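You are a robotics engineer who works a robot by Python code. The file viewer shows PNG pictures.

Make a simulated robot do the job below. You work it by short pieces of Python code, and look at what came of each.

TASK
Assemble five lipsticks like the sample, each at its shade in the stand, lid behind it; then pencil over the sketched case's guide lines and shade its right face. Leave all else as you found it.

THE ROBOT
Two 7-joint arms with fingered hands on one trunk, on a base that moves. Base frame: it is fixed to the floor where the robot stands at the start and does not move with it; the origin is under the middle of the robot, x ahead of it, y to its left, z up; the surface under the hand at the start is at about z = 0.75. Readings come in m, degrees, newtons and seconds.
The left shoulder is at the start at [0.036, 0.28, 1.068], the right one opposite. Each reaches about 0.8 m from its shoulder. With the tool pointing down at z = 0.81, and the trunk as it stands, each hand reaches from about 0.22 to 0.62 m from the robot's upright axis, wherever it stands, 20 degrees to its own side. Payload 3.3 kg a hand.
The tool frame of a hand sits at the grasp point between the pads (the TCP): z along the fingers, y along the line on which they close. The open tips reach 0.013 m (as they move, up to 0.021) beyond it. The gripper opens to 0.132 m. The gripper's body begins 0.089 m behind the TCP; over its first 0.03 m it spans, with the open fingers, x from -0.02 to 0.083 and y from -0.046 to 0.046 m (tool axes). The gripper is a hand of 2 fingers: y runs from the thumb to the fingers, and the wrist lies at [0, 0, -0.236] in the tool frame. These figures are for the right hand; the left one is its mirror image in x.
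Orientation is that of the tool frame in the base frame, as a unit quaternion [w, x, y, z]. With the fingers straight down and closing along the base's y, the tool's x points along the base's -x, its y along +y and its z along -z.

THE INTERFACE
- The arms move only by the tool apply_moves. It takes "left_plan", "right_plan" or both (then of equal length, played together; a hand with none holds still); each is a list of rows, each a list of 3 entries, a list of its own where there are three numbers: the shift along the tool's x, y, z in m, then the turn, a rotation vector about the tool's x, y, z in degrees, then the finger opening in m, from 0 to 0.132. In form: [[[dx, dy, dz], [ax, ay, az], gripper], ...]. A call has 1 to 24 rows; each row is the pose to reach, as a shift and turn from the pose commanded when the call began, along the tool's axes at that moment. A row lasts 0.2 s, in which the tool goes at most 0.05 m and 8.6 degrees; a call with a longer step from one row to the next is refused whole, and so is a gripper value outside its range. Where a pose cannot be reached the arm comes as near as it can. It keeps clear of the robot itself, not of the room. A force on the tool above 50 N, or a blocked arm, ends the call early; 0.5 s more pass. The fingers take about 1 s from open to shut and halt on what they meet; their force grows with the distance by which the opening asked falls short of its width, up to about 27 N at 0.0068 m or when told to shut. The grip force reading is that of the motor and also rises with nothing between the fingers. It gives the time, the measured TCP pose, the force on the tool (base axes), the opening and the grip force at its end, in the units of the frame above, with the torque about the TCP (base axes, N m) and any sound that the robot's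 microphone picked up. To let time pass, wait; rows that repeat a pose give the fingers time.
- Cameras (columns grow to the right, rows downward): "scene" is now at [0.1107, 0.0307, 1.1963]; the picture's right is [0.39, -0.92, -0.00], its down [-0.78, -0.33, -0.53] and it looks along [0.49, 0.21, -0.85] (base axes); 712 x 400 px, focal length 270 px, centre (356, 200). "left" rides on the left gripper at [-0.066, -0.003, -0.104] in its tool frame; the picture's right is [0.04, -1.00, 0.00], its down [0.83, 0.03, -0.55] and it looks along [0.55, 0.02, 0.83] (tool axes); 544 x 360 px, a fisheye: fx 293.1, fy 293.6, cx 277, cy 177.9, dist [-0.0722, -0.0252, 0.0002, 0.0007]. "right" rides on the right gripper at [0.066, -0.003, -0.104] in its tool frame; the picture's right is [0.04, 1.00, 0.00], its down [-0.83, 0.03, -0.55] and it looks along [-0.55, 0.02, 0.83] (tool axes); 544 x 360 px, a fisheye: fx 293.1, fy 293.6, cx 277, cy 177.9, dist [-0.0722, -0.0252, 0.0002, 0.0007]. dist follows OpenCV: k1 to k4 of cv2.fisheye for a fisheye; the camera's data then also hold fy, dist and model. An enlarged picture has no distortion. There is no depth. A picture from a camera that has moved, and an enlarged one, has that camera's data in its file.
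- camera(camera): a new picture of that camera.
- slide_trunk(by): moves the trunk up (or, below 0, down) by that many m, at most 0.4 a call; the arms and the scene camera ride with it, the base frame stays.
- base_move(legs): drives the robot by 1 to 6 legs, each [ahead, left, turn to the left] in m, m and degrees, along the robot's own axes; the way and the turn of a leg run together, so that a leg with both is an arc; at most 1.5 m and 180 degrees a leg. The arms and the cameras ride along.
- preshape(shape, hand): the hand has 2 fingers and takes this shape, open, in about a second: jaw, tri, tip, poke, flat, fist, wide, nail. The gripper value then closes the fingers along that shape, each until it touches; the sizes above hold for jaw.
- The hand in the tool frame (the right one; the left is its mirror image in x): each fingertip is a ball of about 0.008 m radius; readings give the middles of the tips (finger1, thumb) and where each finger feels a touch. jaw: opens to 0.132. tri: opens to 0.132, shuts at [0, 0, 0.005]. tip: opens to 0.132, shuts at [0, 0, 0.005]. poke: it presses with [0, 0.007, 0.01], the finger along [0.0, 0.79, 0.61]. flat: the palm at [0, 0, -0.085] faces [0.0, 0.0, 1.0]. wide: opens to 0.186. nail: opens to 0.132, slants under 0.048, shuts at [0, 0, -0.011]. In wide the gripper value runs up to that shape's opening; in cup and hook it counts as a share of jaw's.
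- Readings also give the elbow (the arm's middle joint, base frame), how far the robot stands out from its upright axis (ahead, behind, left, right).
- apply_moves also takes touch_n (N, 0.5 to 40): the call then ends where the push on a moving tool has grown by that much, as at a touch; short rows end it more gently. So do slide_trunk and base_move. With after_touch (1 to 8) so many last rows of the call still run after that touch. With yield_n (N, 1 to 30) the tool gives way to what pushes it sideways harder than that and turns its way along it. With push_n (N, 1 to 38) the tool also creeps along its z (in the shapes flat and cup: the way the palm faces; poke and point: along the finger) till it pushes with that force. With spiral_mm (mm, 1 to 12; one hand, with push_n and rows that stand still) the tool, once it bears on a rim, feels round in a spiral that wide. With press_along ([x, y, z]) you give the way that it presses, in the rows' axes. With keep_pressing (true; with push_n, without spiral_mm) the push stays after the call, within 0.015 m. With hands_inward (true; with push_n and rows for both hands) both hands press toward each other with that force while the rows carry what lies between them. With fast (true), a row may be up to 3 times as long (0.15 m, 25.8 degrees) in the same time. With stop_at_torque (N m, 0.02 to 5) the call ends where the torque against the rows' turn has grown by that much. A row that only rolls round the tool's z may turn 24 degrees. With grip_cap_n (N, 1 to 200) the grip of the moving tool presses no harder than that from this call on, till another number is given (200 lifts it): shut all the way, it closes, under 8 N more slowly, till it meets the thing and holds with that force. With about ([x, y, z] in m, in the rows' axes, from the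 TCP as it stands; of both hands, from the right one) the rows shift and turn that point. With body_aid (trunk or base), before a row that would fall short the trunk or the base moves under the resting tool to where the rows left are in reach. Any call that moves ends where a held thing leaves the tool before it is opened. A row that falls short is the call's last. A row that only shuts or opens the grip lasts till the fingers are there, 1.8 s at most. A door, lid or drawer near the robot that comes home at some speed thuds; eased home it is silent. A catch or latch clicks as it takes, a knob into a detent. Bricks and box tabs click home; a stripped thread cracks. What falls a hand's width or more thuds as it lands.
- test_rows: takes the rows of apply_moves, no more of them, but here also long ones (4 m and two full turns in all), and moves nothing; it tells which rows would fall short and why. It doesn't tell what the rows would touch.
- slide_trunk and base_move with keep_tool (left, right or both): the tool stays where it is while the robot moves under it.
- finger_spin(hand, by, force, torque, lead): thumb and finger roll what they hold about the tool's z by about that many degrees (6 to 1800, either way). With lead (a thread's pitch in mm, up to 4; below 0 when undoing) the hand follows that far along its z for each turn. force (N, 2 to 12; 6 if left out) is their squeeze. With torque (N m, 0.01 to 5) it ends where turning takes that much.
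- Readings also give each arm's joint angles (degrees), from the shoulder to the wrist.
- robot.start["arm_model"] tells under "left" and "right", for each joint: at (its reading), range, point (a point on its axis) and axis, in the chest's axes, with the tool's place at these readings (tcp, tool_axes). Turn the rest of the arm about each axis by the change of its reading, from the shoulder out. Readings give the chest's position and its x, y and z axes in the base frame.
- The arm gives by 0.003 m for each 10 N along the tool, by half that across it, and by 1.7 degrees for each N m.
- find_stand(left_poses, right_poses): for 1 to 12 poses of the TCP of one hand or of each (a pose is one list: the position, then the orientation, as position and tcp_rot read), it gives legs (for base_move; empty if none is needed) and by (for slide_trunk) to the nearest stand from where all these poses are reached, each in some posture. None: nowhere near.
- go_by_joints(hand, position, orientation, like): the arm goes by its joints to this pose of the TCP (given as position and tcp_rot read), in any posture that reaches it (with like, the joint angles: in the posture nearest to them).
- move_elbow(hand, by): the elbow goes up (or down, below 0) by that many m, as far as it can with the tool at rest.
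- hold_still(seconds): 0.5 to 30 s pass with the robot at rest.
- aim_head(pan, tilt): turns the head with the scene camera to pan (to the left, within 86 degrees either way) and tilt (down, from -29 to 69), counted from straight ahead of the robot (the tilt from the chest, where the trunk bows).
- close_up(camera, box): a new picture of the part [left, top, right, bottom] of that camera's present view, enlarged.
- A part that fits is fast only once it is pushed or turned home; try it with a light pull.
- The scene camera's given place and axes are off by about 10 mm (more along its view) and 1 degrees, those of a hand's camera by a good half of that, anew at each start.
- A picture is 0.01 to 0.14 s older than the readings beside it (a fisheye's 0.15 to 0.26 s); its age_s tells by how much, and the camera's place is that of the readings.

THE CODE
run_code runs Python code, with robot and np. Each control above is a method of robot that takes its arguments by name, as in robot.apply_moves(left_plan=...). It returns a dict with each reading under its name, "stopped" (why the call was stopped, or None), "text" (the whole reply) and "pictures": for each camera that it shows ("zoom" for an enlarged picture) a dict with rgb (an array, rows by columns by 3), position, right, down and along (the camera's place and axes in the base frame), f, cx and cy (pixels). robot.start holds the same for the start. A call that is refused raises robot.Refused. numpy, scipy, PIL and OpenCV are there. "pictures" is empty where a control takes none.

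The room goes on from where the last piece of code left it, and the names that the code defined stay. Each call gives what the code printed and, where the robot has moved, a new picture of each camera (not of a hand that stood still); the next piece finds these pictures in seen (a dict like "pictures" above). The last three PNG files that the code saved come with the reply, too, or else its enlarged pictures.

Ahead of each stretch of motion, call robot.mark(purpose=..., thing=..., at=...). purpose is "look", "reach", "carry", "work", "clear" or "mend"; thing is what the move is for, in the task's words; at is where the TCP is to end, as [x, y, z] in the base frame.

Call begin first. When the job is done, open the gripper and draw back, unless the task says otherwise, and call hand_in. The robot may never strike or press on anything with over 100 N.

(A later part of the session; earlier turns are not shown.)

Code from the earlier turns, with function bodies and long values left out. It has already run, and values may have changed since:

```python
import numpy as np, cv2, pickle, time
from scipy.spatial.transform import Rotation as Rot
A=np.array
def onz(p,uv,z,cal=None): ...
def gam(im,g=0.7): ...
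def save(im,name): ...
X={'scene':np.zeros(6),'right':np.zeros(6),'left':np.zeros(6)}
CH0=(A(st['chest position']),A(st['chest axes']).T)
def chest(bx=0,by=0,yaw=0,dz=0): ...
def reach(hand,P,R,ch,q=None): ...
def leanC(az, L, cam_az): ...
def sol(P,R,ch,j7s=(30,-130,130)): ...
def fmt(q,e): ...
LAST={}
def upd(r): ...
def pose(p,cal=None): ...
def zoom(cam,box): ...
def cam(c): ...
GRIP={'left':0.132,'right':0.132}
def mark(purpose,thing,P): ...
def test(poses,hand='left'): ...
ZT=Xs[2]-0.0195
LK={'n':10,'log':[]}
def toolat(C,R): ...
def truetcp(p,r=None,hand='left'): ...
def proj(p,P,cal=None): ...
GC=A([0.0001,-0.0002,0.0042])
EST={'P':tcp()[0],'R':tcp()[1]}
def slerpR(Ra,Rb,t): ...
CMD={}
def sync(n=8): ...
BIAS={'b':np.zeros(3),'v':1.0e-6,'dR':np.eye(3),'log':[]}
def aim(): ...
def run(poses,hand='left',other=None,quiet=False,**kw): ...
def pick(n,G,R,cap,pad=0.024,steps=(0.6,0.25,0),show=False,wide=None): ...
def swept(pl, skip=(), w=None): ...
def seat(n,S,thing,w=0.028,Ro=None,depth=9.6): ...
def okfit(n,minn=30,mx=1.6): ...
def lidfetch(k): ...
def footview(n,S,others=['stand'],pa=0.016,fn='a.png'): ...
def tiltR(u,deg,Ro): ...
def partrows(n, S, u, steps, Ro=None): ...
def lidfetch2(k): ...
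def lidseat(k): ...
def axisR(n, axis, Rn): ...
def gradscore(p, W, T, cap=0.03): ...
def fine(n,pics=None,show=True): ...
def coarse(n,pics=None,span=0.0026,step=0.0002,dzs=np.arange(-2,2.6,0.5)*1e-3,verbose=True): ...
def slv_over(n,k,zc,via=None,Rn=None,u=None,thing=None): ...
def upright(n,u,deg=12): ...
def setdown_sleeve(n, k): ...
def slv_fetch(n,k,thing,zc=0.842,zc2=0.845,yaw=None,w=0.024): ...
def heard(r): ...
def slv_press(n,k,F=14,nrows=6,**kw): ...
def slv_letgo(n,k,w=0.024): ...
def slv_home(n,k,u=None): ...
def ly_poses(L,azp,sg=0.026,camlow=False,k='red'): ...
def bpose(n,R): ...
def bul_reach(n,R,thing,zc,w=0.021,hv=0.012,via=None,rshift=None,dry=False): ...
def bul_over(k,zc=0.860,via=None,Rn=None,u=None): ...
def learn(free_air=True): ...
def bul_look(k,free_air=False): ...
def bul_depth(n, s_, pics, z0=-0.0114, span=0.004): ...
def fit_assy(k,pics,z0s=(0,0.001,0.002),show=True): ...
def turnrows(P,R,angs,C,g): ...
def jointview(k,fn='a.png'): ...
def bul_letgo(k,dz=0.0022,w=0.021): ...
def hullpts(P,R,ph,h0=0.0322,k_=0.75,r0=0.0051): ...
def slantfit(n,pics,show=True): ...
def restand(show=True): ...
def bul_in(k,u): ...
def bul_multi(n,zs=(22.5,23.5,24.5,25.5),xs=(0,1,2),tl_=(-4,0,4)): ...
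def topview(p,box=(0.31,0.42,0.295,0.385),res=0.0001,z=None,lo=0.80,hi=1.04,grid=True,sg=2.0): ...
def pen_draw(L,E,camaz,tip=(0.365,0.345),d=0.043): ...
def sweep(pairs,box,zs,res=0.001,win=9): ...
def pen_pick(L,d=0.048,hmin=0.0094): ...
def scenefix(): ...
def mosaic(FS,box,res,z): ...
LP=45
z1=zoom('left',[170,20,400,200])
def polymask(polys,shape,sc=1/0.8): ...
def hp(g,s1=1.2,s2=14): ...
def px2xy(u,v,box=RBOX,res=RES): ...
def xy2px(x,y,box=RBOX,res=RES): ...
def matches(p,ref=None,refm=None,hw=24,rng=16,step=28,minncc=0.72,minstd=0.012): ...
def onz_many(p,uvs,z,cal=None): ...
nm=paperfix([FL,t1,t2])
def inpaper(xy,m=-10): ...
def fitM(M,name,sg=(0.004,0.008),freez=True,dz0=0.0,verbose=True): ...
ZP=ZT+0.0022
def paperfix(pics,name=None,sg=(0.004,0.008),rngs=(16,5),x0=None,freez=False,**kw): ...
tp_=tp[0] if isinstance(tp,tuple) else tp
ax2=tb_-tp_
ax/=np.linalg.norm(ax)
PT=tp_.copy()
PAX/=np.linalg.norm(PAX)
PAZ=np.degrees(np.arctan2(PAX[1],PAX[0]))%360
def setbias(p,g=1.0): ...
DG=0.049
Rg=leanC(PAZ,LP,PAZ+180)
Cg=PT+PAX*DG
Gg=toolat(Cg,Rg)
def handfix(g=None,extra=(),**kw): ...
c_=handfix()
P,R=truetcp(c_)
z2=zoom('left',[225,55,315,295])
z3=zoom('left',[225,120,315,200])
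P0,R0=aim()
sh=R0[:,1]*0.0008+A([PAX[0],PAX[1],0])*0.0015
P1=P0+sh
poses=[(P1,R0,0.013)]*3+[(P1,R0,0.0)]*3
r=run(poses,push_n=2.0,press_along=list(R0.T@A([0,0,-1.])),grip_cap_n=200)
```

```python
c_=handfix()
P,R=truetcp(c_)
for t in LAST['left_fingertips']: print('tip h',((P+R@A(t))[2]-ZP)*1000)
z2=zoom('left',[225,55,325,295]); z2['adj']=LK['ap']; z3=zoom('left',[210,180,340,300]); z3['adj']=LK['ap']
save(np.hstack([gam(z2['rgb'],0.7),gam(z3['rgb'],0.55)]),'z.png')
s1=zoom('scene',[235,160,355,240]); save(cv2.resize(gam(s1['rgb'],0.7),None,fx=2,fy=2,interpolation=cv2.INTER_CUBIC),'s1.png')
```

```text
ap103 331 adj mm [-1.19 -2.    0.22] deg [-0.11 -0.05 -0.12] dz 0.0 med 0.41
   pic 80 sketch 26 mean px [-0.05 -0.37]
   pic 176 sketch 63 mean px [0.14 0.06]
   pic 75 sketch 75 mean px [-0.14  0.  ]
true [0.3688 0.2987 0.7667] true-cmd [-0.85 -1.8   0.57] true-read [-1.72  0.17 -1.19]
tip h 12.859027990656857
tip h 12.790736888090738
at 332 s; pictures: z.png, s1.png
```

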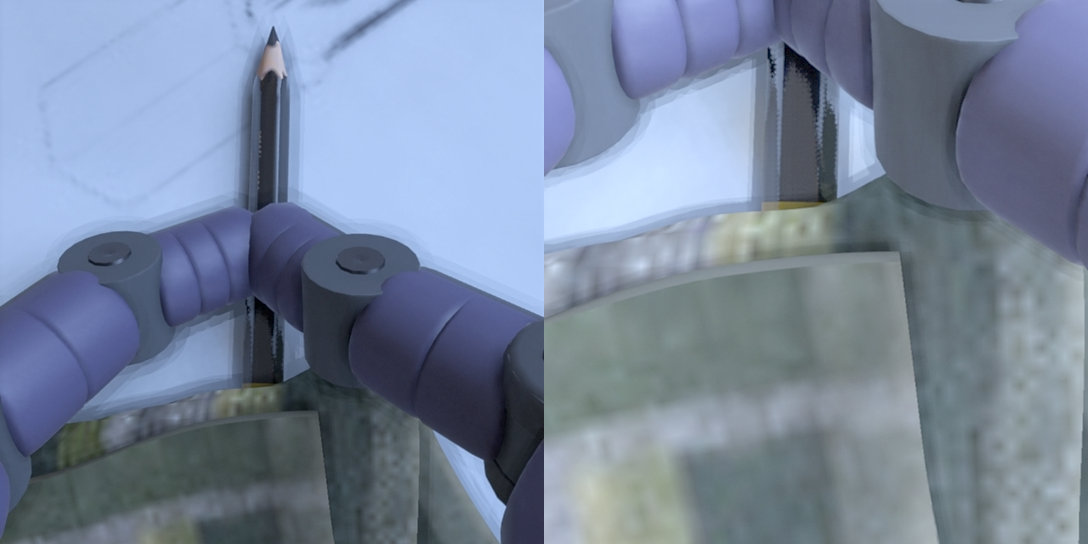

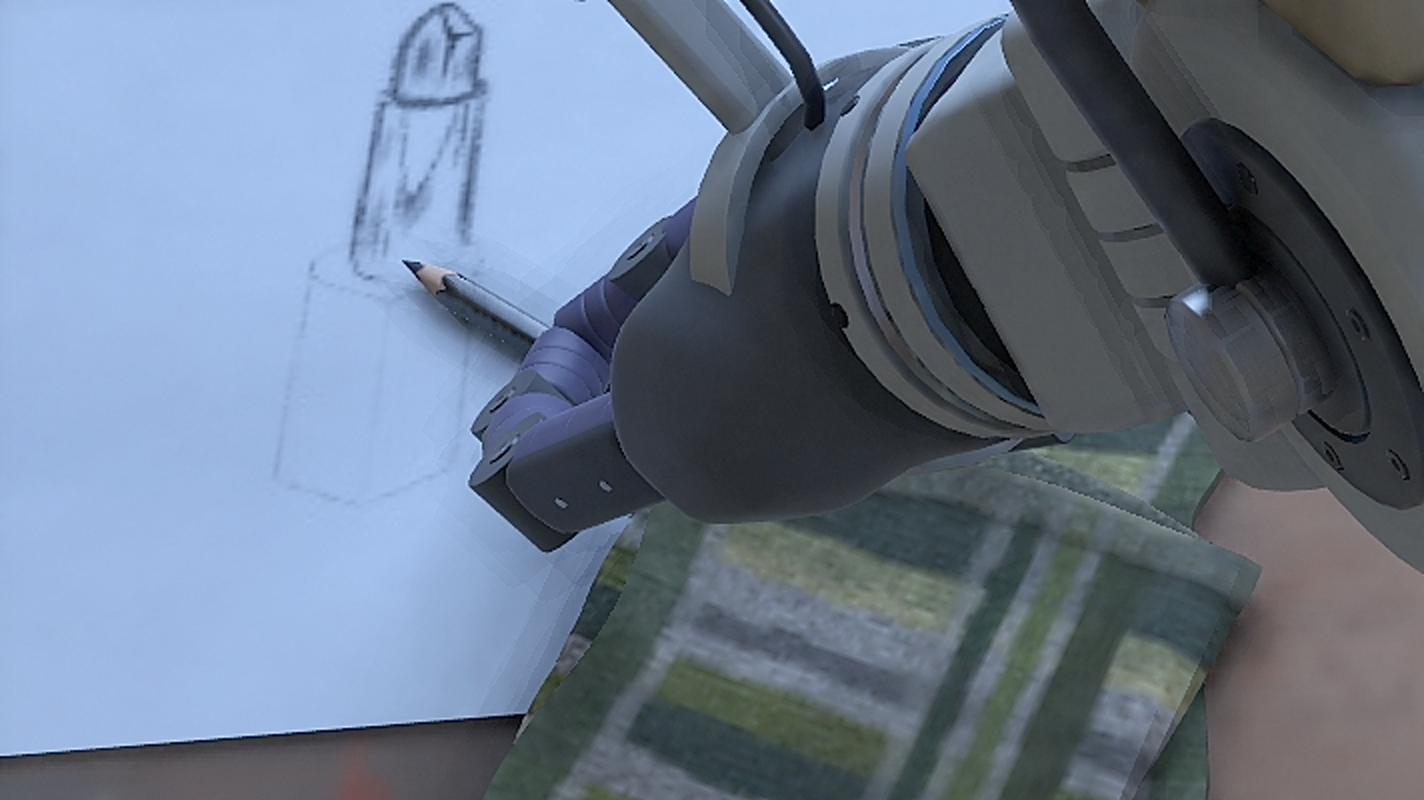

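```python
P0,R0=aim(); P1=P0+A([0,0,0.004])
mark('mend','pencil',P1)
r=run([(P0+A([0,0,0.002]),R0,0.008),(P1,R0,0.018),(P1,R0,0.018),(P1,R0,0.018)])
print(heard(r))
c_=handfix()
z2=zoom('left',[225,55,325,295]); z2['adj']=LK['ap']; z3=zoom('left',[210,180,340,300]); z3['adj']=LK['ap']
save(np.hstack([gam(z2['rgb'],0.7),gam(z3['rgb'],0.55)]),'z.png')
```

```text
t 333.1 P [0.369  0.3    0.7692] F [-0.2, 0.1, -0.5] mean [0.15, -0.17, 0.23] w 0.0174 gf 0.0 touch 0 | stopped: None []
[]
ap104 344 adj mm [-1.22 -2.23 -1.07] deg [-0.11  0.06 -0.03] dz 0.0 med 0.41
   pic 82 sketch 24 mean px [-0.07 -0.4 ]
   pic 188 sketch 64 mean px [0.15 0.01]
   pic 74 sketch 74 mean px [-0.13 -0.03]
true [0.3684 0.2985 0.7691] true-cmd [-1.18 -1.94 -1.01] true-read [-1.65 -0.68 -0.87]
at 333 s; pictures: scene, left, z.png
```

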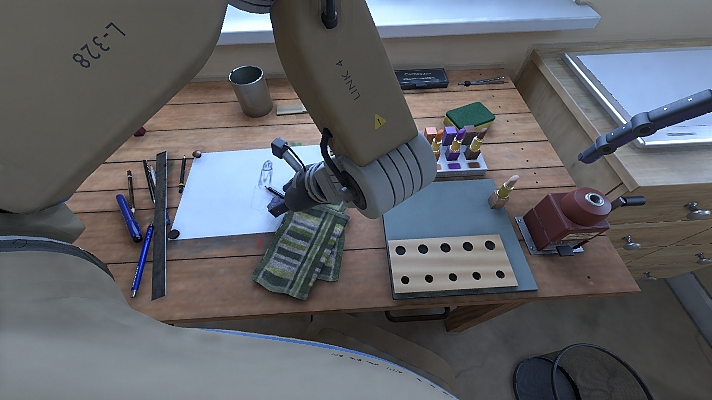

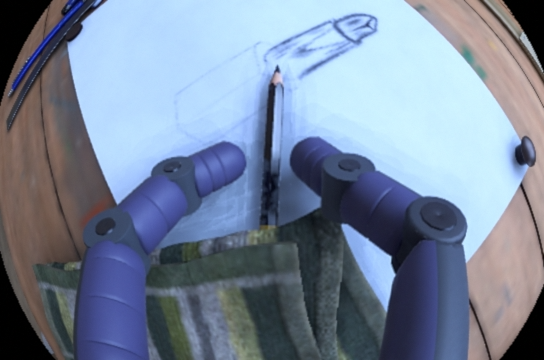

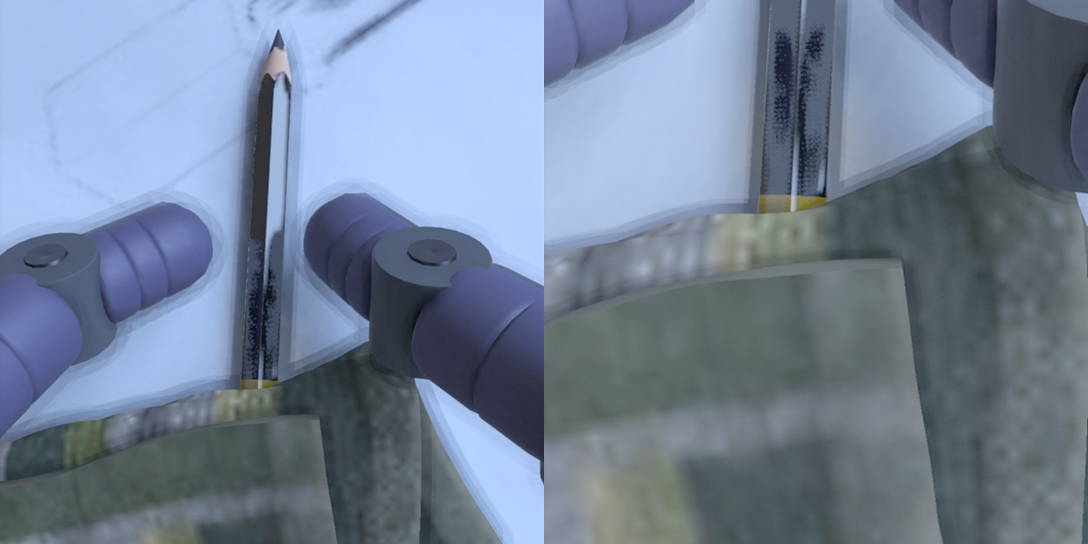

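```python
print(CH0)
chn=(A(LAST['chest position']),A(LAST['chest axes']).T)
print(chest(-0.0123,0.1171,-15.8),chn)
def Rdown(camaz):
    a=np.radians(camaz); x=-A([np.cos(a),np.sin(a),0]); z=A([0,0,-1.]); return np.c_[x,np.cross(z,x),z]
def RdrawT(head,E):   # camera on top, fingers heading toward 'head', pencil elevation E
    a=np.radians(head); e=np.radians(E); hh=A([np.cos(a),np.sin(a),0]); z=hh*np.sin(e)-A([0,0,1.])*np.cos(e); x=-hh*np.cos(e)-A([0,0,1.])*np.sin(e); return np.c_[x,np.cross(z,x),z]
def RdrawU(head,E):
    return RdrawT(head,E)@np.diag([-1,-1,1.])
Pg=A([0.377,0.315,0.745])
for caz in (70,250):
    for j7 in (30,-130,130):
        q,e=sol(Pg,Rdown(caz),chn,(j7,)); print('pick',caz,q.round(0),fmt(q,e))
for nm_,f,sg in (('T',RdrawT,1),('U',RdrawU,-1)):
  for E in (50,65):
    for hd in (-150,-120,-90,-60,-30,0,30,60):
        R=f(hd,E); P=A([0.37,0.345,ZP])-R@A([sg*0.038,0,-0.008]); q,e=sol(P,R,chn); print(nm_,E,hd,q.round(0),fmt(q,e))
```

```text
(array([0.0221, 0.0023, 1.0688]), array([[ 0.9967,  0.    ,  0.0807],
       [-0.0001,  1.    ,  0.0006],
       [-0.0807, -0.0006,  0.9967]]))
(array([0.0096, 0.1133, 1.0688]), array([[ 0.959 ,  0.2723,  0.0778],
       [-0.2715,  0.9622, -0.0214],
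       [-0.0807, -0.0006,  0.9967]])) (array([0.0087, 0.1084, 1.0607]), array([[ 0.9587,  0.2725,  0.0813],
       [-0.2715,  0.9622, -0.0237],
       [-0.0847,  0.0007,  0.9964]]))
pick 70 [ 2.  1. -2.  2. -1.  0. -0.]  12
pick 70 [ 2.  1. -2.  2. -1.  0. -0.]  12
pick 70 [ 2.  1. -2.  2. -1.  0. -0.]  12
pick 250 [ 2.  1. -2.  2. -1.  0.  3.]   9
pick 250 [ 2.  0. -3.  2. -1. -0. -3.] x75
pick 250 [ 2.  1. -2.  2. -1.  0.  3.]   9
T 50 -150 [ 2.  1. -2.  1. -1.  1.  1.]  10
T 50 -120 [ 2.  1. -2.  2. -1.  1.  2.]  21
T 50 -90 [ 1.  2. -2.  2. -1.  0.  2.]  24
T 50 -60 [ 1.  2. -2.  2. -0. -0.  3.]   7
T 50 -30 [ 2.  2. -2.  3.  0. -1.  3.] x36
T 50 0 [-0.  1. -0.  3. -0. -2.  3.] x61
T 50 30 [ 2. -0. -3.  3. -1. -0.  0.] x21
T 50 60 [ 2. -0. -2.  2. -1.  0.  0.]   4
T 65 -150 [ 1.  1. -2.  1.  1.  2. -3.]   0
T 65 -120 [ 1.  1. -2.  1. -1.  1.  2.]  21
T 65 -90 [ 1.  2. -2.  2. -0.  1.  2.]  33
T 65 -60 [ 1.  2. -2.  2.  0.  0.  3.]  13
T 65 -30 [-1.  1.  0.  3.  0. -0.  2.] x13
T 65 0 [ 1.  1. -2.  3. -1. -2. -2.] x37
T 65 30 [ 2. -0. -3.  2. -1. -0.  0.] x75
T 65 60 [ 2. -0. -3.  2. -1.  0.  0.] x13
U 50 -150 [ 2.  1. -2.  1. -1.  1. -2.]  12
U 50 -120 [ 2.  1. -2.  2. -1.  1. -1.]  22
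U 50 -90 [ 1.  2. -2.  2. -1.  0. -1.]  24
U 50 -60 [ 1.  2. -2.  2. -0. -0. -0.]   7
U 50 -30 [ 2.  2. -3.  3.  0. -1. -0.] x36
U 50 0 [ 2.  1. -3.  3. -1. -1.  2.] x85
U 50 30 [ 2. -0. -3.  3. -1. -0. -3.] x21
U 50 60 [ 2. -0. -2.  2. -1.  0. -3.]   5
U 65 -150 [ 2.  1. -3.  1. -1.  2. -2.] x26
U 65 -120 [ 2.  1. -2.  1. -1.  1. -1.]  24
U 65 -90 [ 1.  2. -2.  2. -0.  1. -1.]  33
U 65 -60 [ 1.  2. -2.  2.  0.  0. -1.]  13
U 65 -30 [-1.  1.  0.  3.  0. -0. -1.] x13
U 65 0 [ 1.  1. -2.  3. -1. -2.  1.] x37
U 65 30 [ 2. -0. -3.  2. -1. -0. -3.] x75
U 65 60 [ 2. -0. -3.  2. -1.  0. -3.] x13
at 333 s; pictures: none, as the robot has not moved
```

```python
setbias(c_,0.7)
hz=ZP+0.0036
pa=onz(z2,(279.3,29.5),hz); pb=onz(z2,(259.2,384),hz); 
PT0,PAX0=PT.copy(),PAX.copy()
PT=pa; PAX=(pb-pa)/np.linalg.norm(pb-pa); PAZ=np.degrees(np.arctan2(PAX[1],PAX[0]))%360
print(PT,PAX,PAZ,np.linalg.norm(pb-pa))
s1=zoom('scene',[235,160,355,240]); s1['adj']=LK['as']; print(proj(s1,[PT]))
save(cv2.resize(gam(robot.start['pictures']['scene']['rgb'],0.8),None,fx=2,fy=2,interpolation=cv2.INTER_CUBIC),'st.png')
save(cv2.resize(gam(s1['rgb'],0.7),None,fx=2,fy=2,interpolation=cv2.INTER_CUBIC),'s1.png')
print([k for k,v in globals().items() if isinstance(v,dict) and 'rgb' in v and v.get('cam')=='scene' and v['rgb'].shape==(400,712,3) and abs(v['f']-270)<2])
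```

```text
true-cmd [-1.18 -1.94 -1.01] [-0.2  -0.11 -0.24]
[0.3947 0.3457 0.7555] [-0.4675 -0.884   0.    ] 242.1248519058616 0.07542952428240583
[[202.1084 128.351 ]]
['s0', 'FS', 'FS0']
at 333 s; pictures: st.png, s1.png
```

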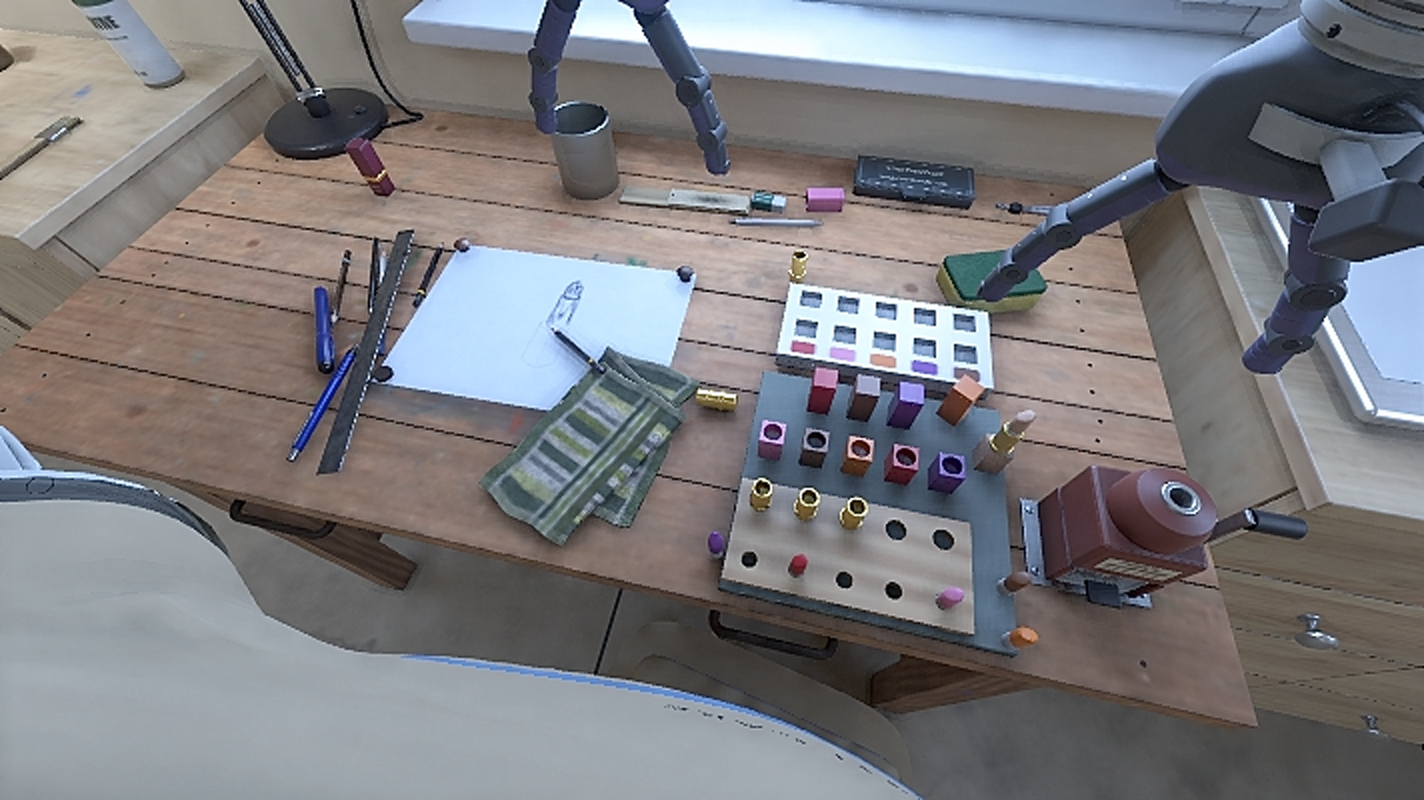

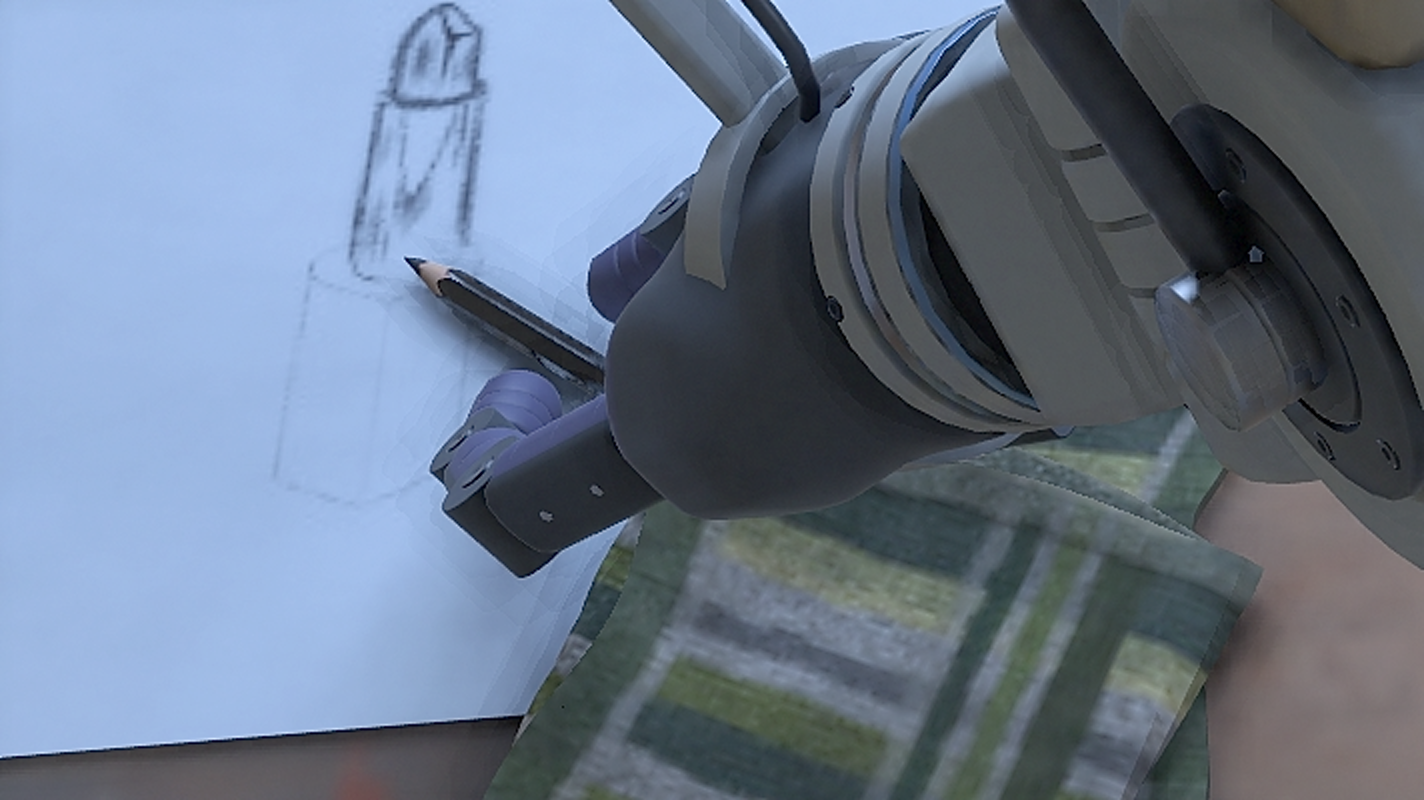

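```python
DG=0.033
Cg=PT+PAX*DG; Rg=Rdown(PAZ)
P0,R0_=aim(); Ph=A([Cg[0],Cg[1],ZP+0.042])
R0=Rdown(0) if not np.allclose(R0,Rdown(0)) else R0   # keep the helper's constant
print(R0)
poses=[]
yaw0=PAZ0=247-180
# rise and come upright with a start of the roll, then roll on
ts=[0.06,0.17,0.32,0.48,0.64,0.80,0.92,1.0]
ys=[0,1,3,6,9.5,13.5,19,26]
for t,y in zip(ts,ys):
    Rk=slerpR(R0_,Rdown(yaw0),t)@Rot.from_rotvec([0,0,-np.radians(y)]).as_matrix()
    poses.append((P0+(Ph-P0)*A([t,t,min(1,t*1.5+0.05)]),Rk,0.018+0.06*max(0,t-0.3)))
rest=PAZ-yaw0-26
for f in np.cumsum([0.09,0.13,0.145,0.145,0.145,0.145,0.12,0.08]):
    poses.append((Ph,Rdown(yaw0+26+rest*f),0.06+0.07*f))
for a,b in zip([(P0,R0_,0)]+poses,poses): print(np.degrees(Rot.from_matrix(a[1].T@b[1]).as_rotvec()).round(1),end=' ')
print(test(poses))
```

```text
[[-1. -0.  0.]
 [-0.  1.  0.]
 [-0.  0. -1.]]
[-0.   2.7 -0. ] [-0.   4.9 -1. ] [-0.2  6.7 -2. ] [-0.6  7.2 -3. ] [-1.   7.1 -3.5] [-1.4  7.  -4. ] [-1.5  5.2 -5.5] [-1.4  3.3 -7. ] [  0.   -0.  -13.4] [  0.    0.  -19.4] [  0.    0.  -21.6] [  0.    0.  -21.6] [  0.    0.  -21.6] [  0.    0.  -21.6] [  0.    0.  -17.9] [  0.    0.  -11.9] every row is in reach
left fingertips at the last pose, as now bent (base frame): [[0.396, 0.309, 0.79], [0.365, 0.325, 0.79]]
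at 333 s; pictures: scene
```

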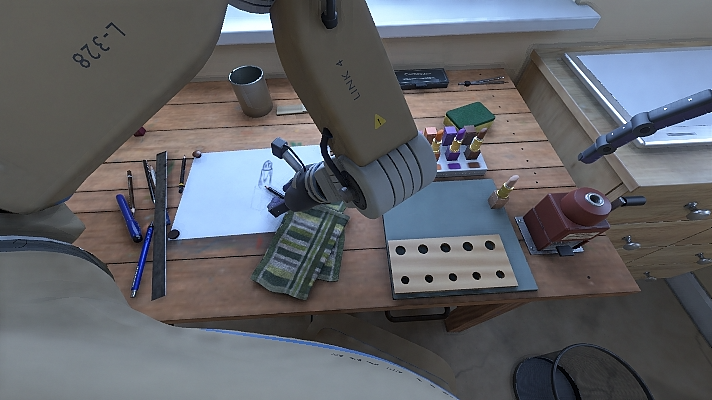

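```python
mark('mend','pencil',Ph)
r=run(poses)
print(r['left_joint angles'])
r=upd(robot.preshape(shape='nail',hand='left')); GRIP_=r['left_gripper_width']
print({k:v for k,v in r.items() if k.startswith('left')})
print(GRIP, CMD)
```

```text
t 337.2 P [0.3793 0.3165 0.7939] F [-0.9, 0.1, -0.8] mean None w 0.1307 gf 0.0 touch 0 | stopped: None []
[125.6, 46.1, -121.0, 129.8, -70.9, 11.1, 157.5]
{'left_position': [0.3814, 0.3153, 0.7952], 'left_tcp_rot': [-0.002, 0.857, 0.515, 0.0], 'left_contact_force': [0.3, -0.4, 0.3], 'left_ft_torque': [-0.04, -0.01, 0.0], 'left_gripper_width': 0.1319, 'left_gripper_force': 0.0, 'left_shape': 'nail', 'left_fingertips': [[0.0005, 0.0736, 0.0051], [0.0, -0.0747, 0.0039]], 'left_joint angles': [125.6, 46.2, -121.0, 129.8, -70.9, 11.1, 157.5], 'left_elbow': [0.34, 0.5063, 1.1605]}
{'left': np.float64(0.13), 'right': 0.132} {'P': array([0.3803, 0.318 , 0.7949]), 'R': array([[ 0.4653,  0.8852, -0.0011],
       [ 0.8851, -0.4653,  0.0042],
       [ 0.0032, -0.0029, -1.    ]])}
at 338 s; pictures: scene, left
```

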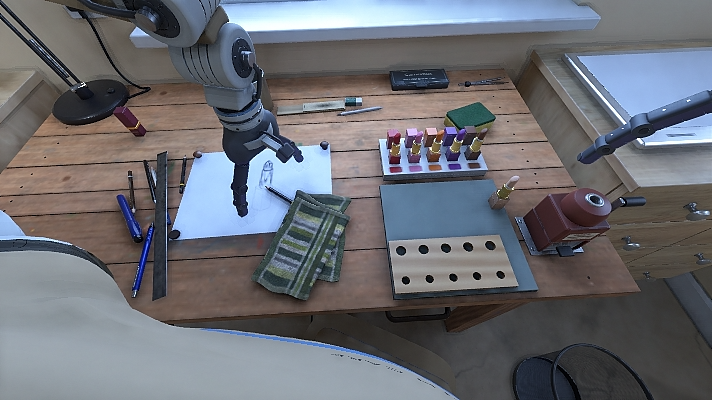

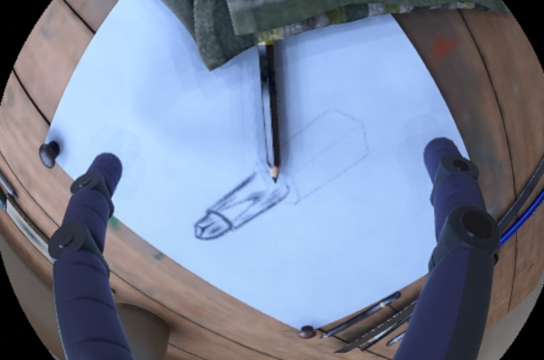

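```python
def handfix(g=None,boxes=([20,60,290,330],[260,60,530,330],[180,90,400,270]),x0=None,**kw):
    pics=[zoom('left',b) for b in boxes]; c=pics[-1]
    prev=LK.get('ap'); nm=paperfix(pics,x0=(X[prev] if prev else None) if x0 is None else x0,**kw); LK['ap']=nm; LK['hp']=pics
    P,R=truetcp(c); print('true',P.round(4),'true-cmd',((P-CMD['P'])*1000).round(2),'true-read',((P-A(LAST['left_position']))*1000).round(2))
    if g: setbias(c,g)
    return c
upd(robot.hold_still(seconds=0.5)) if False else None
c_=handfix(x0=np.zeros(6),rngs=(24,8,4))
z2=zoom('left',[220,30,330,200]); z2['adj']=LK['ap']
print(proj(z2,[PT,PT+PAX*0.075]))
save(np.hstack([gam(z2['rgb'],0.8),c_['rgb']]),'z.png')
s2=zoom('scene',[372,115,490,181]); save(cv2.resize(gam(s2['rgb'],0.8),None,fx=2,fy=2,interpolation=cv2.INTER_CUBIC),'s2.png')
FS1=cam('scene'); 
for nm_,uv in (('lampbase',(92,102)),('lip',(137,131))): print(nm_,onz(FS1,uv,ZT+0.01))
o,Rc=pose(FS1)
for uv in ((82,92),(0,10)):
    d=onz(FS1,uv,ZT)-o; d/=np.linalg.norm(d); print([ (o+d*(z-o[2])/d[2]).round(2) for z in (0.8,0.9,1.0,1.1)])
```

```text
ap105 402 adj mm [ 1.19 -3.1  -0.87] deg [ 0.02 -0.08 -0.09] dz 0.0 med 0.69
   pic 164 sketch 79 mean px [-0.38  0.34]
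   pic 150 sketch 77 mean px [-0.16  0.04]
   pic 88 sketch 78 mean px [ 0.28 -0.16]
true [0.3799 0.3147 0.7938] true-cmd [-0.37 -3.35 -1.14] true-read [-1.48 -0.6  -1.41]
[[275.1704 498.653 ]
 [247.1373  60.2033]]
lampbase [0.6016 0.8672 0.7597]
lip [0.5131 0.6911 0.7597]
[array([0.59, 0.85, 0.8 ]), array([0.46, 0.66, 0.9 ]), array([0.34, 0.48, 1.  ]), array([0.21, 0.29, 1.1 ])]
[array([0.97, 1.42, 0.8 ]), array([0.75, 1.09, 0.9 ]), array([0.53, 0.76, 1.  ]), array([0.31, 0.43, 1.1 ])]
at 338 s; pictures: z.png, s2.png
```

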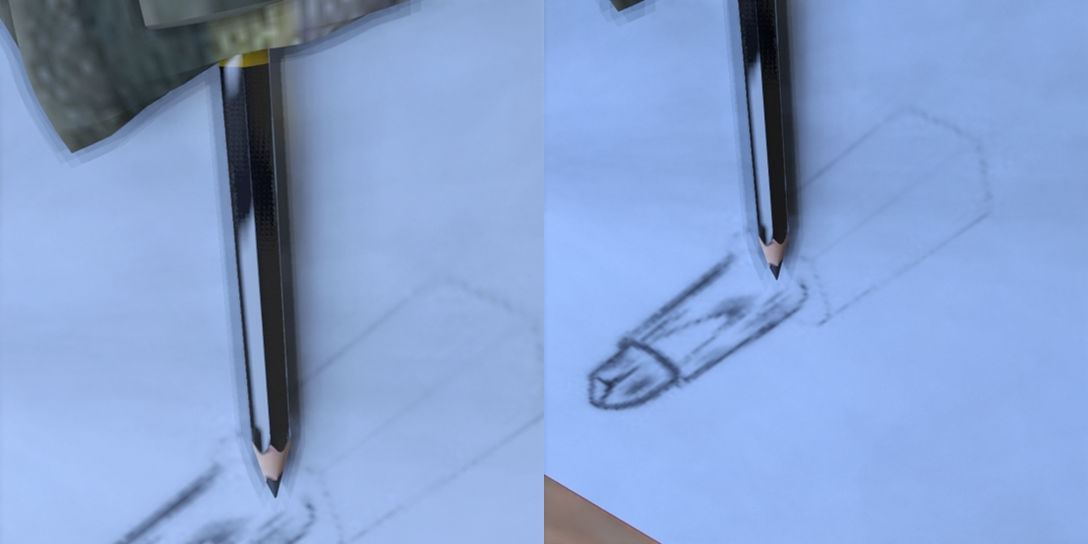

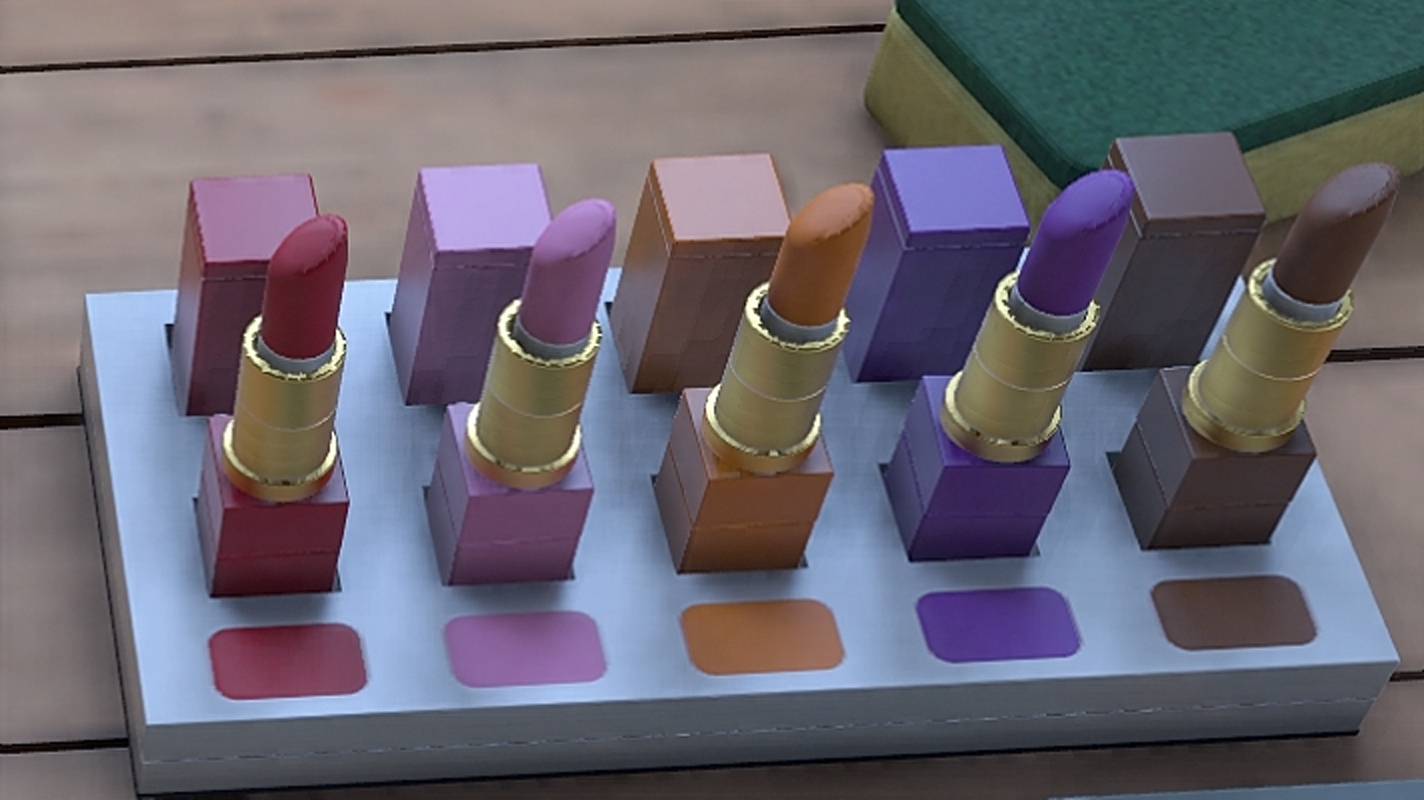

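```python
chn=(A(LAST['chest position']),A(LAST['chest axes']).T)
qn=np.radians(LAST['left_joint angles'])
for E in (55,65):
  for hd in (-118,-105,-90,-75):
    R=RdrawT(hd,E); P=A([0.37,0.345,ZP])-R@A([0.033,0,-0.008]); q,e,J=reach('left',P,R,chn,qn); print(E,hd,np.degrees(q).round(0),fmt(q,e),'elbow',J[3].round(2),'wrist',J[5].round(2))
print(LAST['left_elbow'])
sA=zoom('scene',[0,0,178,100]); save(cv2.resize(gam(sA['rgb'],0.7),None,fx=1.5,fy=1.5,interpolation=cv2.INTER_CUBIC),'sa.png')
hb=zoom('left',[150,250,430,360]); save(gam(hb['rgb'],0.6),'hb.png')
```

```text
55 -118 [ 84.  74. -96.  97. -61.  49. 106.]  23 elbow [0.28 0.61 1.04] wrist [0.45 0.49 0.91]
55 -105 [ 75.  83. -91. 107. -46.  42. 122.]  37 elbow [0.24 0.63 1.04] wrist [0.41 0.51 0.91]
55 -90 [ 73.  92. -95. 117. -29.  31. 136.]  27 elbow [0.2  0.65 1.05] wrist [0.37 0.51 0.91]
55 -75 [  71.   98. -101.  127.  -16.   17.  145.]  17 elbow [0.17 0.66 1.06] wrist [0.33 0.51 0.91]
65 -118 [  81.   70. -100.   86.  -60.   62.   97.]  24 elbow [0.29 0.6  1.03] wrist [0.46 0.52 0.88]
65 -105 [ 68.  82. -90.  99. -39.  54. 118.]  45 elbow [0.24 0.63 1.03] wrist [0.42 0.53 0.88]
65 -90 [ 65.  91. -97. 111. -15.  42. 134.]  33 elbow [0.2  0.65 1.05] wrist [0.37 0.54 0.88]
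65 -75 [  63.   97. -105.  121.    1.   27.  141.]  23 elbow [0.17 0.66 1.06] wrist [0.32 0.53 0.88]
[0.34, 0.5063, 1.1605]
at 338 s; pictures: sa.png, hb.png
```

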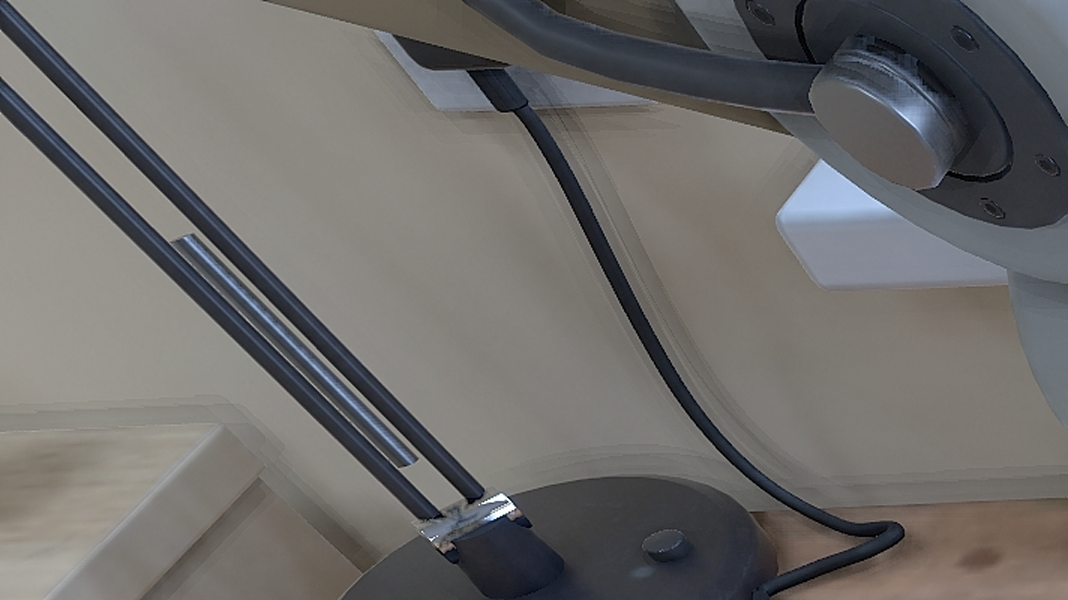

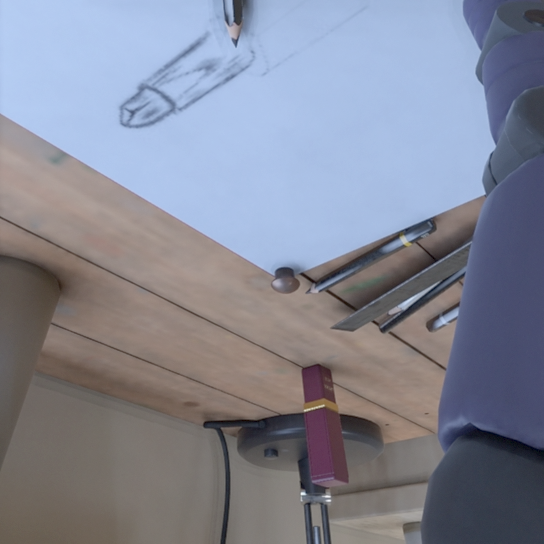

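```python
setbias(c_,0.8)
pa=onz(z2,(275.3,498.5),hz); pb=onz(z2,(244.5,66),hz); print(pa,pb)
PT=(PT+pa)/2; d_=(pb-pa)/np.linalg.norm(pb-pa); PAX=(PAX+d_)/np.linalg.norm(PAX+d_); PAZ=np.degrees(np.arctan2(PAX[1],PAX[0]))%360; print(PT,PAZ)
Cg=PT+PAX*DG; Rg=Rdown(PAZ); GRIP['left']=0.132
P0,Ra=aim(); P1=A([Cg[0],Cg[1],ZP+0.012])
poses=[(P0+(P1-P0)*A([a,a,b]),slerpR(Ra,Rg,a),g) for a,b,g in [(0.2,0.03,0.108),(0.5,0.1,0.084),(0.8,0.2,0.06),(1,0.3,0.04),(1,0.42,0.025),(1,0.6,0.018),(1,0.8,0.018),(1,0.94,0.018),(1,1,0.018),(1,1,0.018),(1,1,0.018)]]
mark('reach','pencil',P1)
r=run(poses)
print({k:v for k,v in r.items() if k.startswith('left')})
c_=handfix(boxes=([20,60,290,330],[260,60,530,330],[180,110,400,330]))
z2=zoom('left',[205,70,335,220]); z2['adj']=LK['ap']
save(gam(z2['rgb'],0.7),'z.png')
s1=zoom('scene',[215,160,335,227]); save(cv2.resize(gam(s1['rgb'],0.7),None,fx=2,fy=2,interpolation=cv2.INTER_CUBIC),'s1.png')
```

```text
true-cmd [-0.37 -3.35 -1.14] [ 0.14 -0.01 -0.27]
[0.3947 0.3457 0.7555] [0.3604 0.2799 0.7555]
[0.3947 0.3457 0.7555] 242.2979516436846
t 340.8 P [0.3794 0.3165 0.7639] F [-0.3, 0.3, 0.1] mean [-0.16, 0.06, 0.02] w 0.0193 gf 0.1 touch 0 | stopped: None []
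{'left_position': [0.3799, 0.3178, 0.7639], 'left_tcp_rot': [-0.001, 0.855, 0.519, 0.0], 'left_contact_force': [-0.3, 0.3, 0.1], 'left_mean force': [-0.16, 0.06, 0.02], 'left_ft_torque': [0.0, -0.02, 0.0], 'left_gripper_width': 0.0193, 'left_gripper_force': 0.1, 'left_shape': 'nail', 'left_fingertips': [[-0.0007, 0.016, -0.0113], [0.0002, -0.0197, -0.0116]], 'left_joint angles': [120.3, 46.1, -122.5, 128.7, -68.9, 5.4, 156.8], 'left_elbow': [0.3476, 0.5042, 1.1428], "left joints allow a turn about the tool's z of": [330.0, -10.0]}
ap106 317 adj mm [ 0.39 -3.14 -1.46] deg [ 0.04 -0.14 -0.16] dz 0.0 med 0.67
   pic 117 sketch 53 mean px [-0.27  0.31]
   pic 135 sketch 52 mean px [-0.14 -0.06]
   pic 65 sketch 44 mean px [ 0.3  -0.08]
true [0.3797 0.3163 0.7637] true-cmd [-0.2  -3.2  -1.33] true-read [-0.24 -1.53 -0.18]
at 341 s; pictures: scene, left, z.png, s1.png
```

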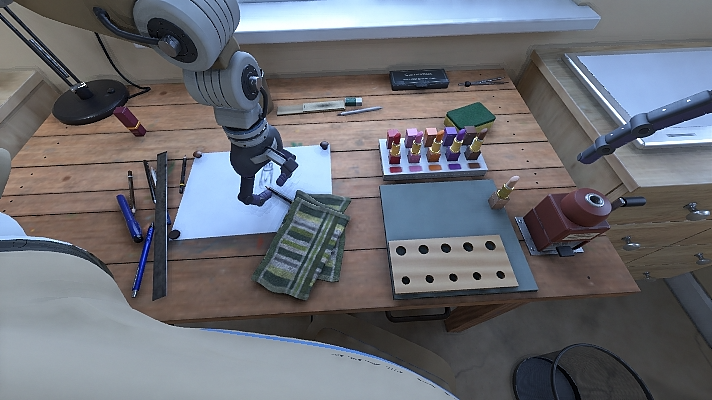

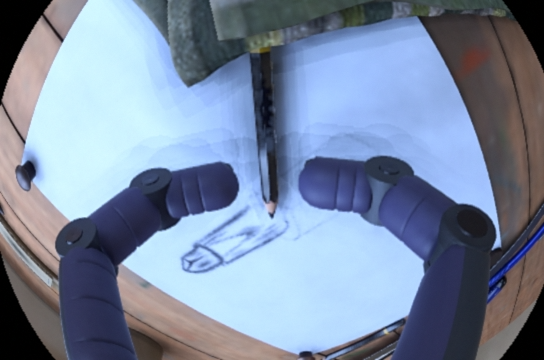

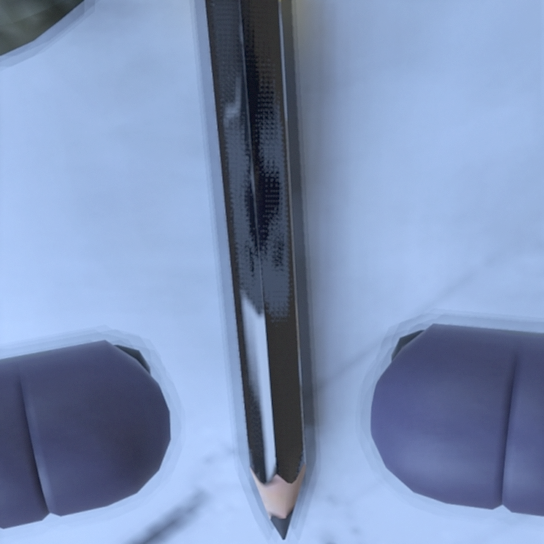

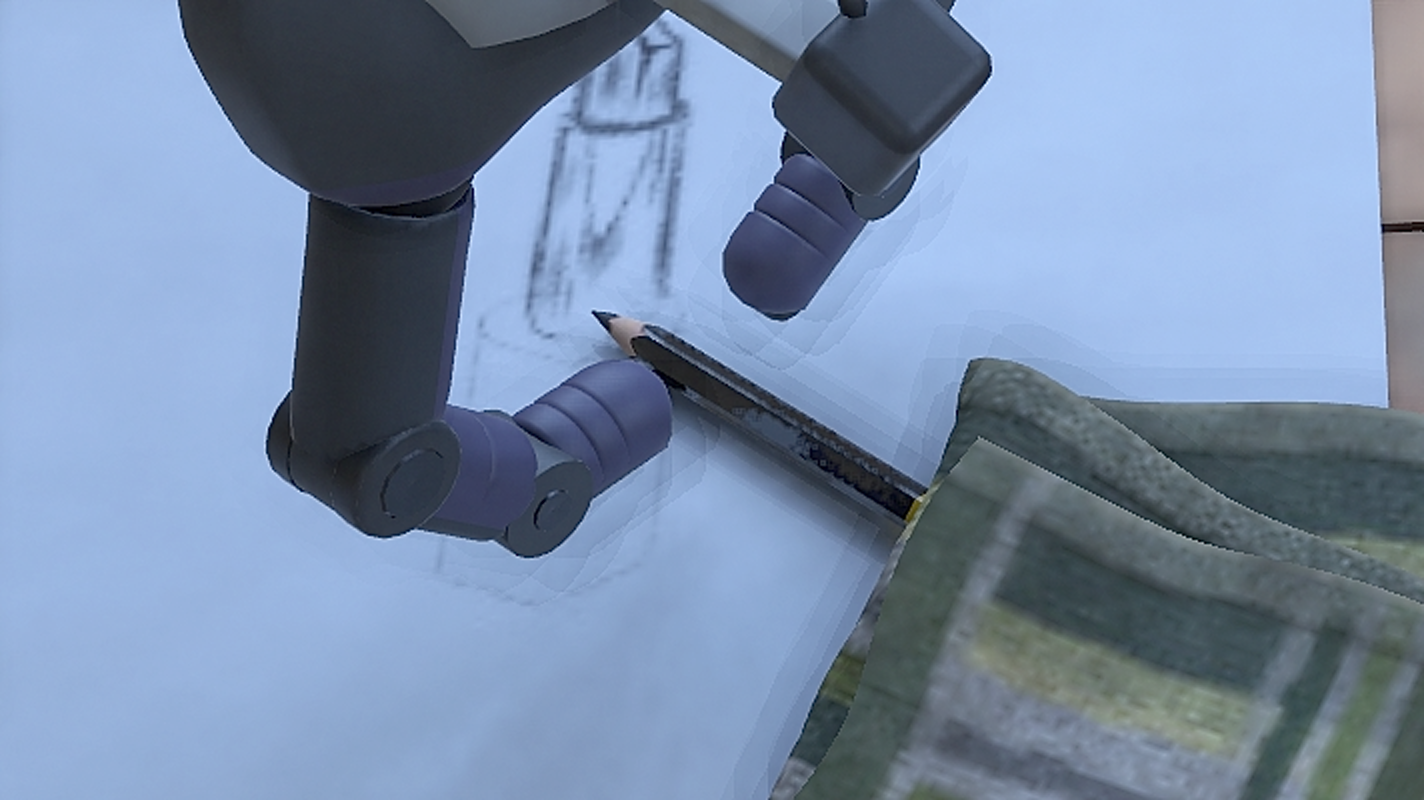

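```python
setbias(c_,0.7)
def intool(p,uv,z=None,x=None,y=None):
    P,R=truetcp(p); o,Rc=pose(p); d=onz(p,uv,o[2]-0.1)-o; ot=R.T@(o-P); dt=R.T@d
    if z is not None: return ot+dt*(z-ot[2])/dt[2]
    if x is not None: return ot+dt*(x-ot[0])/dt[0]
    return ot+dt*(y-ot[1])/dt[1]
la=intool(z2,(170,428),z=-0.0115); lb=intool(z2,(371,415),z=-0.0115); print(la*1000,lb*1000,(la+lb)*500)
pa=onz(z2,(283.5,539),hz); print(pa,PT)
ymid=(la[1]+lb[1])/2
P0,Ra=aim(); P1=A([Cg[0],Cg[1],ZP-0.004])-Rg[:,1]*ymid
poses=[(P0+(P1-P0)*A([a,a,b]),Rg,0.018) for a,b in [(0.6,0.2),(1,0.45),(1,0.62),(1,0.74),(1,0.82),(1,0.89),(1,0.95),(1,1)]]
mark('reach','pencil',P1)
r=run(poses,touch_n=2.5)
print({k:v for k,v in r.items() if k.startswith('left')})
```

```text
true-cmd [-0.2  -3.2  -1.33] [ 0.41  0.12 -0.08]
[  0.2336   8.8162 -11.5   ] [ -0.4722 -11.103  -11.5   ] [ -0.1193  -1.1434 -11.5   ]
[0.3946 0.3455 0.7555] [0.3947 0.3457 0.7555]
t 342.8 P [0.3804 0.316  0.7479] F [-0.1, -0.7, 0.9] mean None w 0.0176 gf 0.1 touch 0 | stopped: None []
{'left_position': [0.3807, 0.3162, 0.7482], 'left_tcp_rot': [0.002, 0.855, 0.518, -0.002], 'left_contact_force': [-0.1, -0.7, 0.9], 'left_ft_torque': [-0.01, 0.06, 0.0], 'left_gripper_width': 0.0176, 'left_gripper_force': 0.1, 'left_shape': 'nail', 'left_fingertips': [[0.0005, 0.0173, -0.0109], [0.0004, -0.0168, -0.0105]], 'left_joint angles': [117.5, 46.4, -123.1, 127.6, -67.5, 2.7, 155.4], 'left_elbow': [0.3493, 0.506, 1.1308], "left joints allow a turn about the tool's z of": [330.0, -10.0]}
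at 343 s; pictures: scene, left
```

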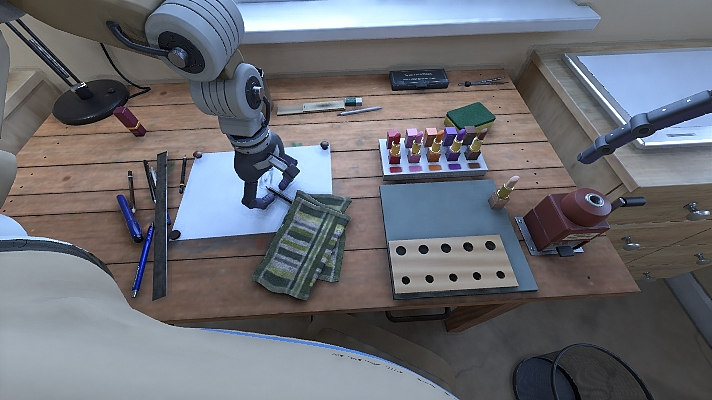

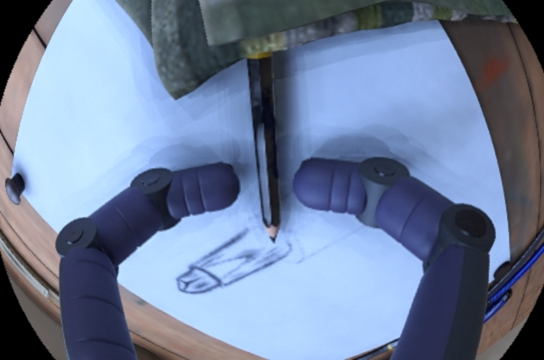

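```python
c_=handfix(boxes=([20,60,290,330],[260,60,530,330],[160,130,400,350]))
P,R=truetcp(c_)
for t in LAST['left_fingertips']: print('tip h',((P+R@A(t))[2]-ZP)*1000)
z2=zoom('left',[205,125,335,250]); z2['adj']=LK['ap']
print('pencil in tool',R.T@(Cg-P)*1000)
save(gam(z2['rgb'],0.7),'z.png')
s1=zoom('scene',[215,160,335,227]); save(cv2.resize(gam(s1['rgb'],0.7),None,fx=2,fy=2,interpolation=cv2.INTER_CUBIC),'s1.png')
```

```text
ap107 354 adj mm [ 1.65 -2.94 -1.47] deg [ 0.15 -0.09 -0.1 ] dz 0.0 med 0.58
   pic 112 sketch 59 mean px [-0.24  0.29]
   pic 133 sketch 60 mean px [-0.12 -0.01]
   pic 109 sketch 60 mean px [ 0.21 -0.13]
true [0.3807 0.3163 0.7484] true-cmd [ 0.02 -2.82 -0.85] true-read [-0.03  0.07  0.16]
tip h 7.290562890163499
tip h 6.924228157052847
pencil in tool [-0.438  -1.2775 -7.1877]
at 343 s; pictures: z.png, s1.png
```

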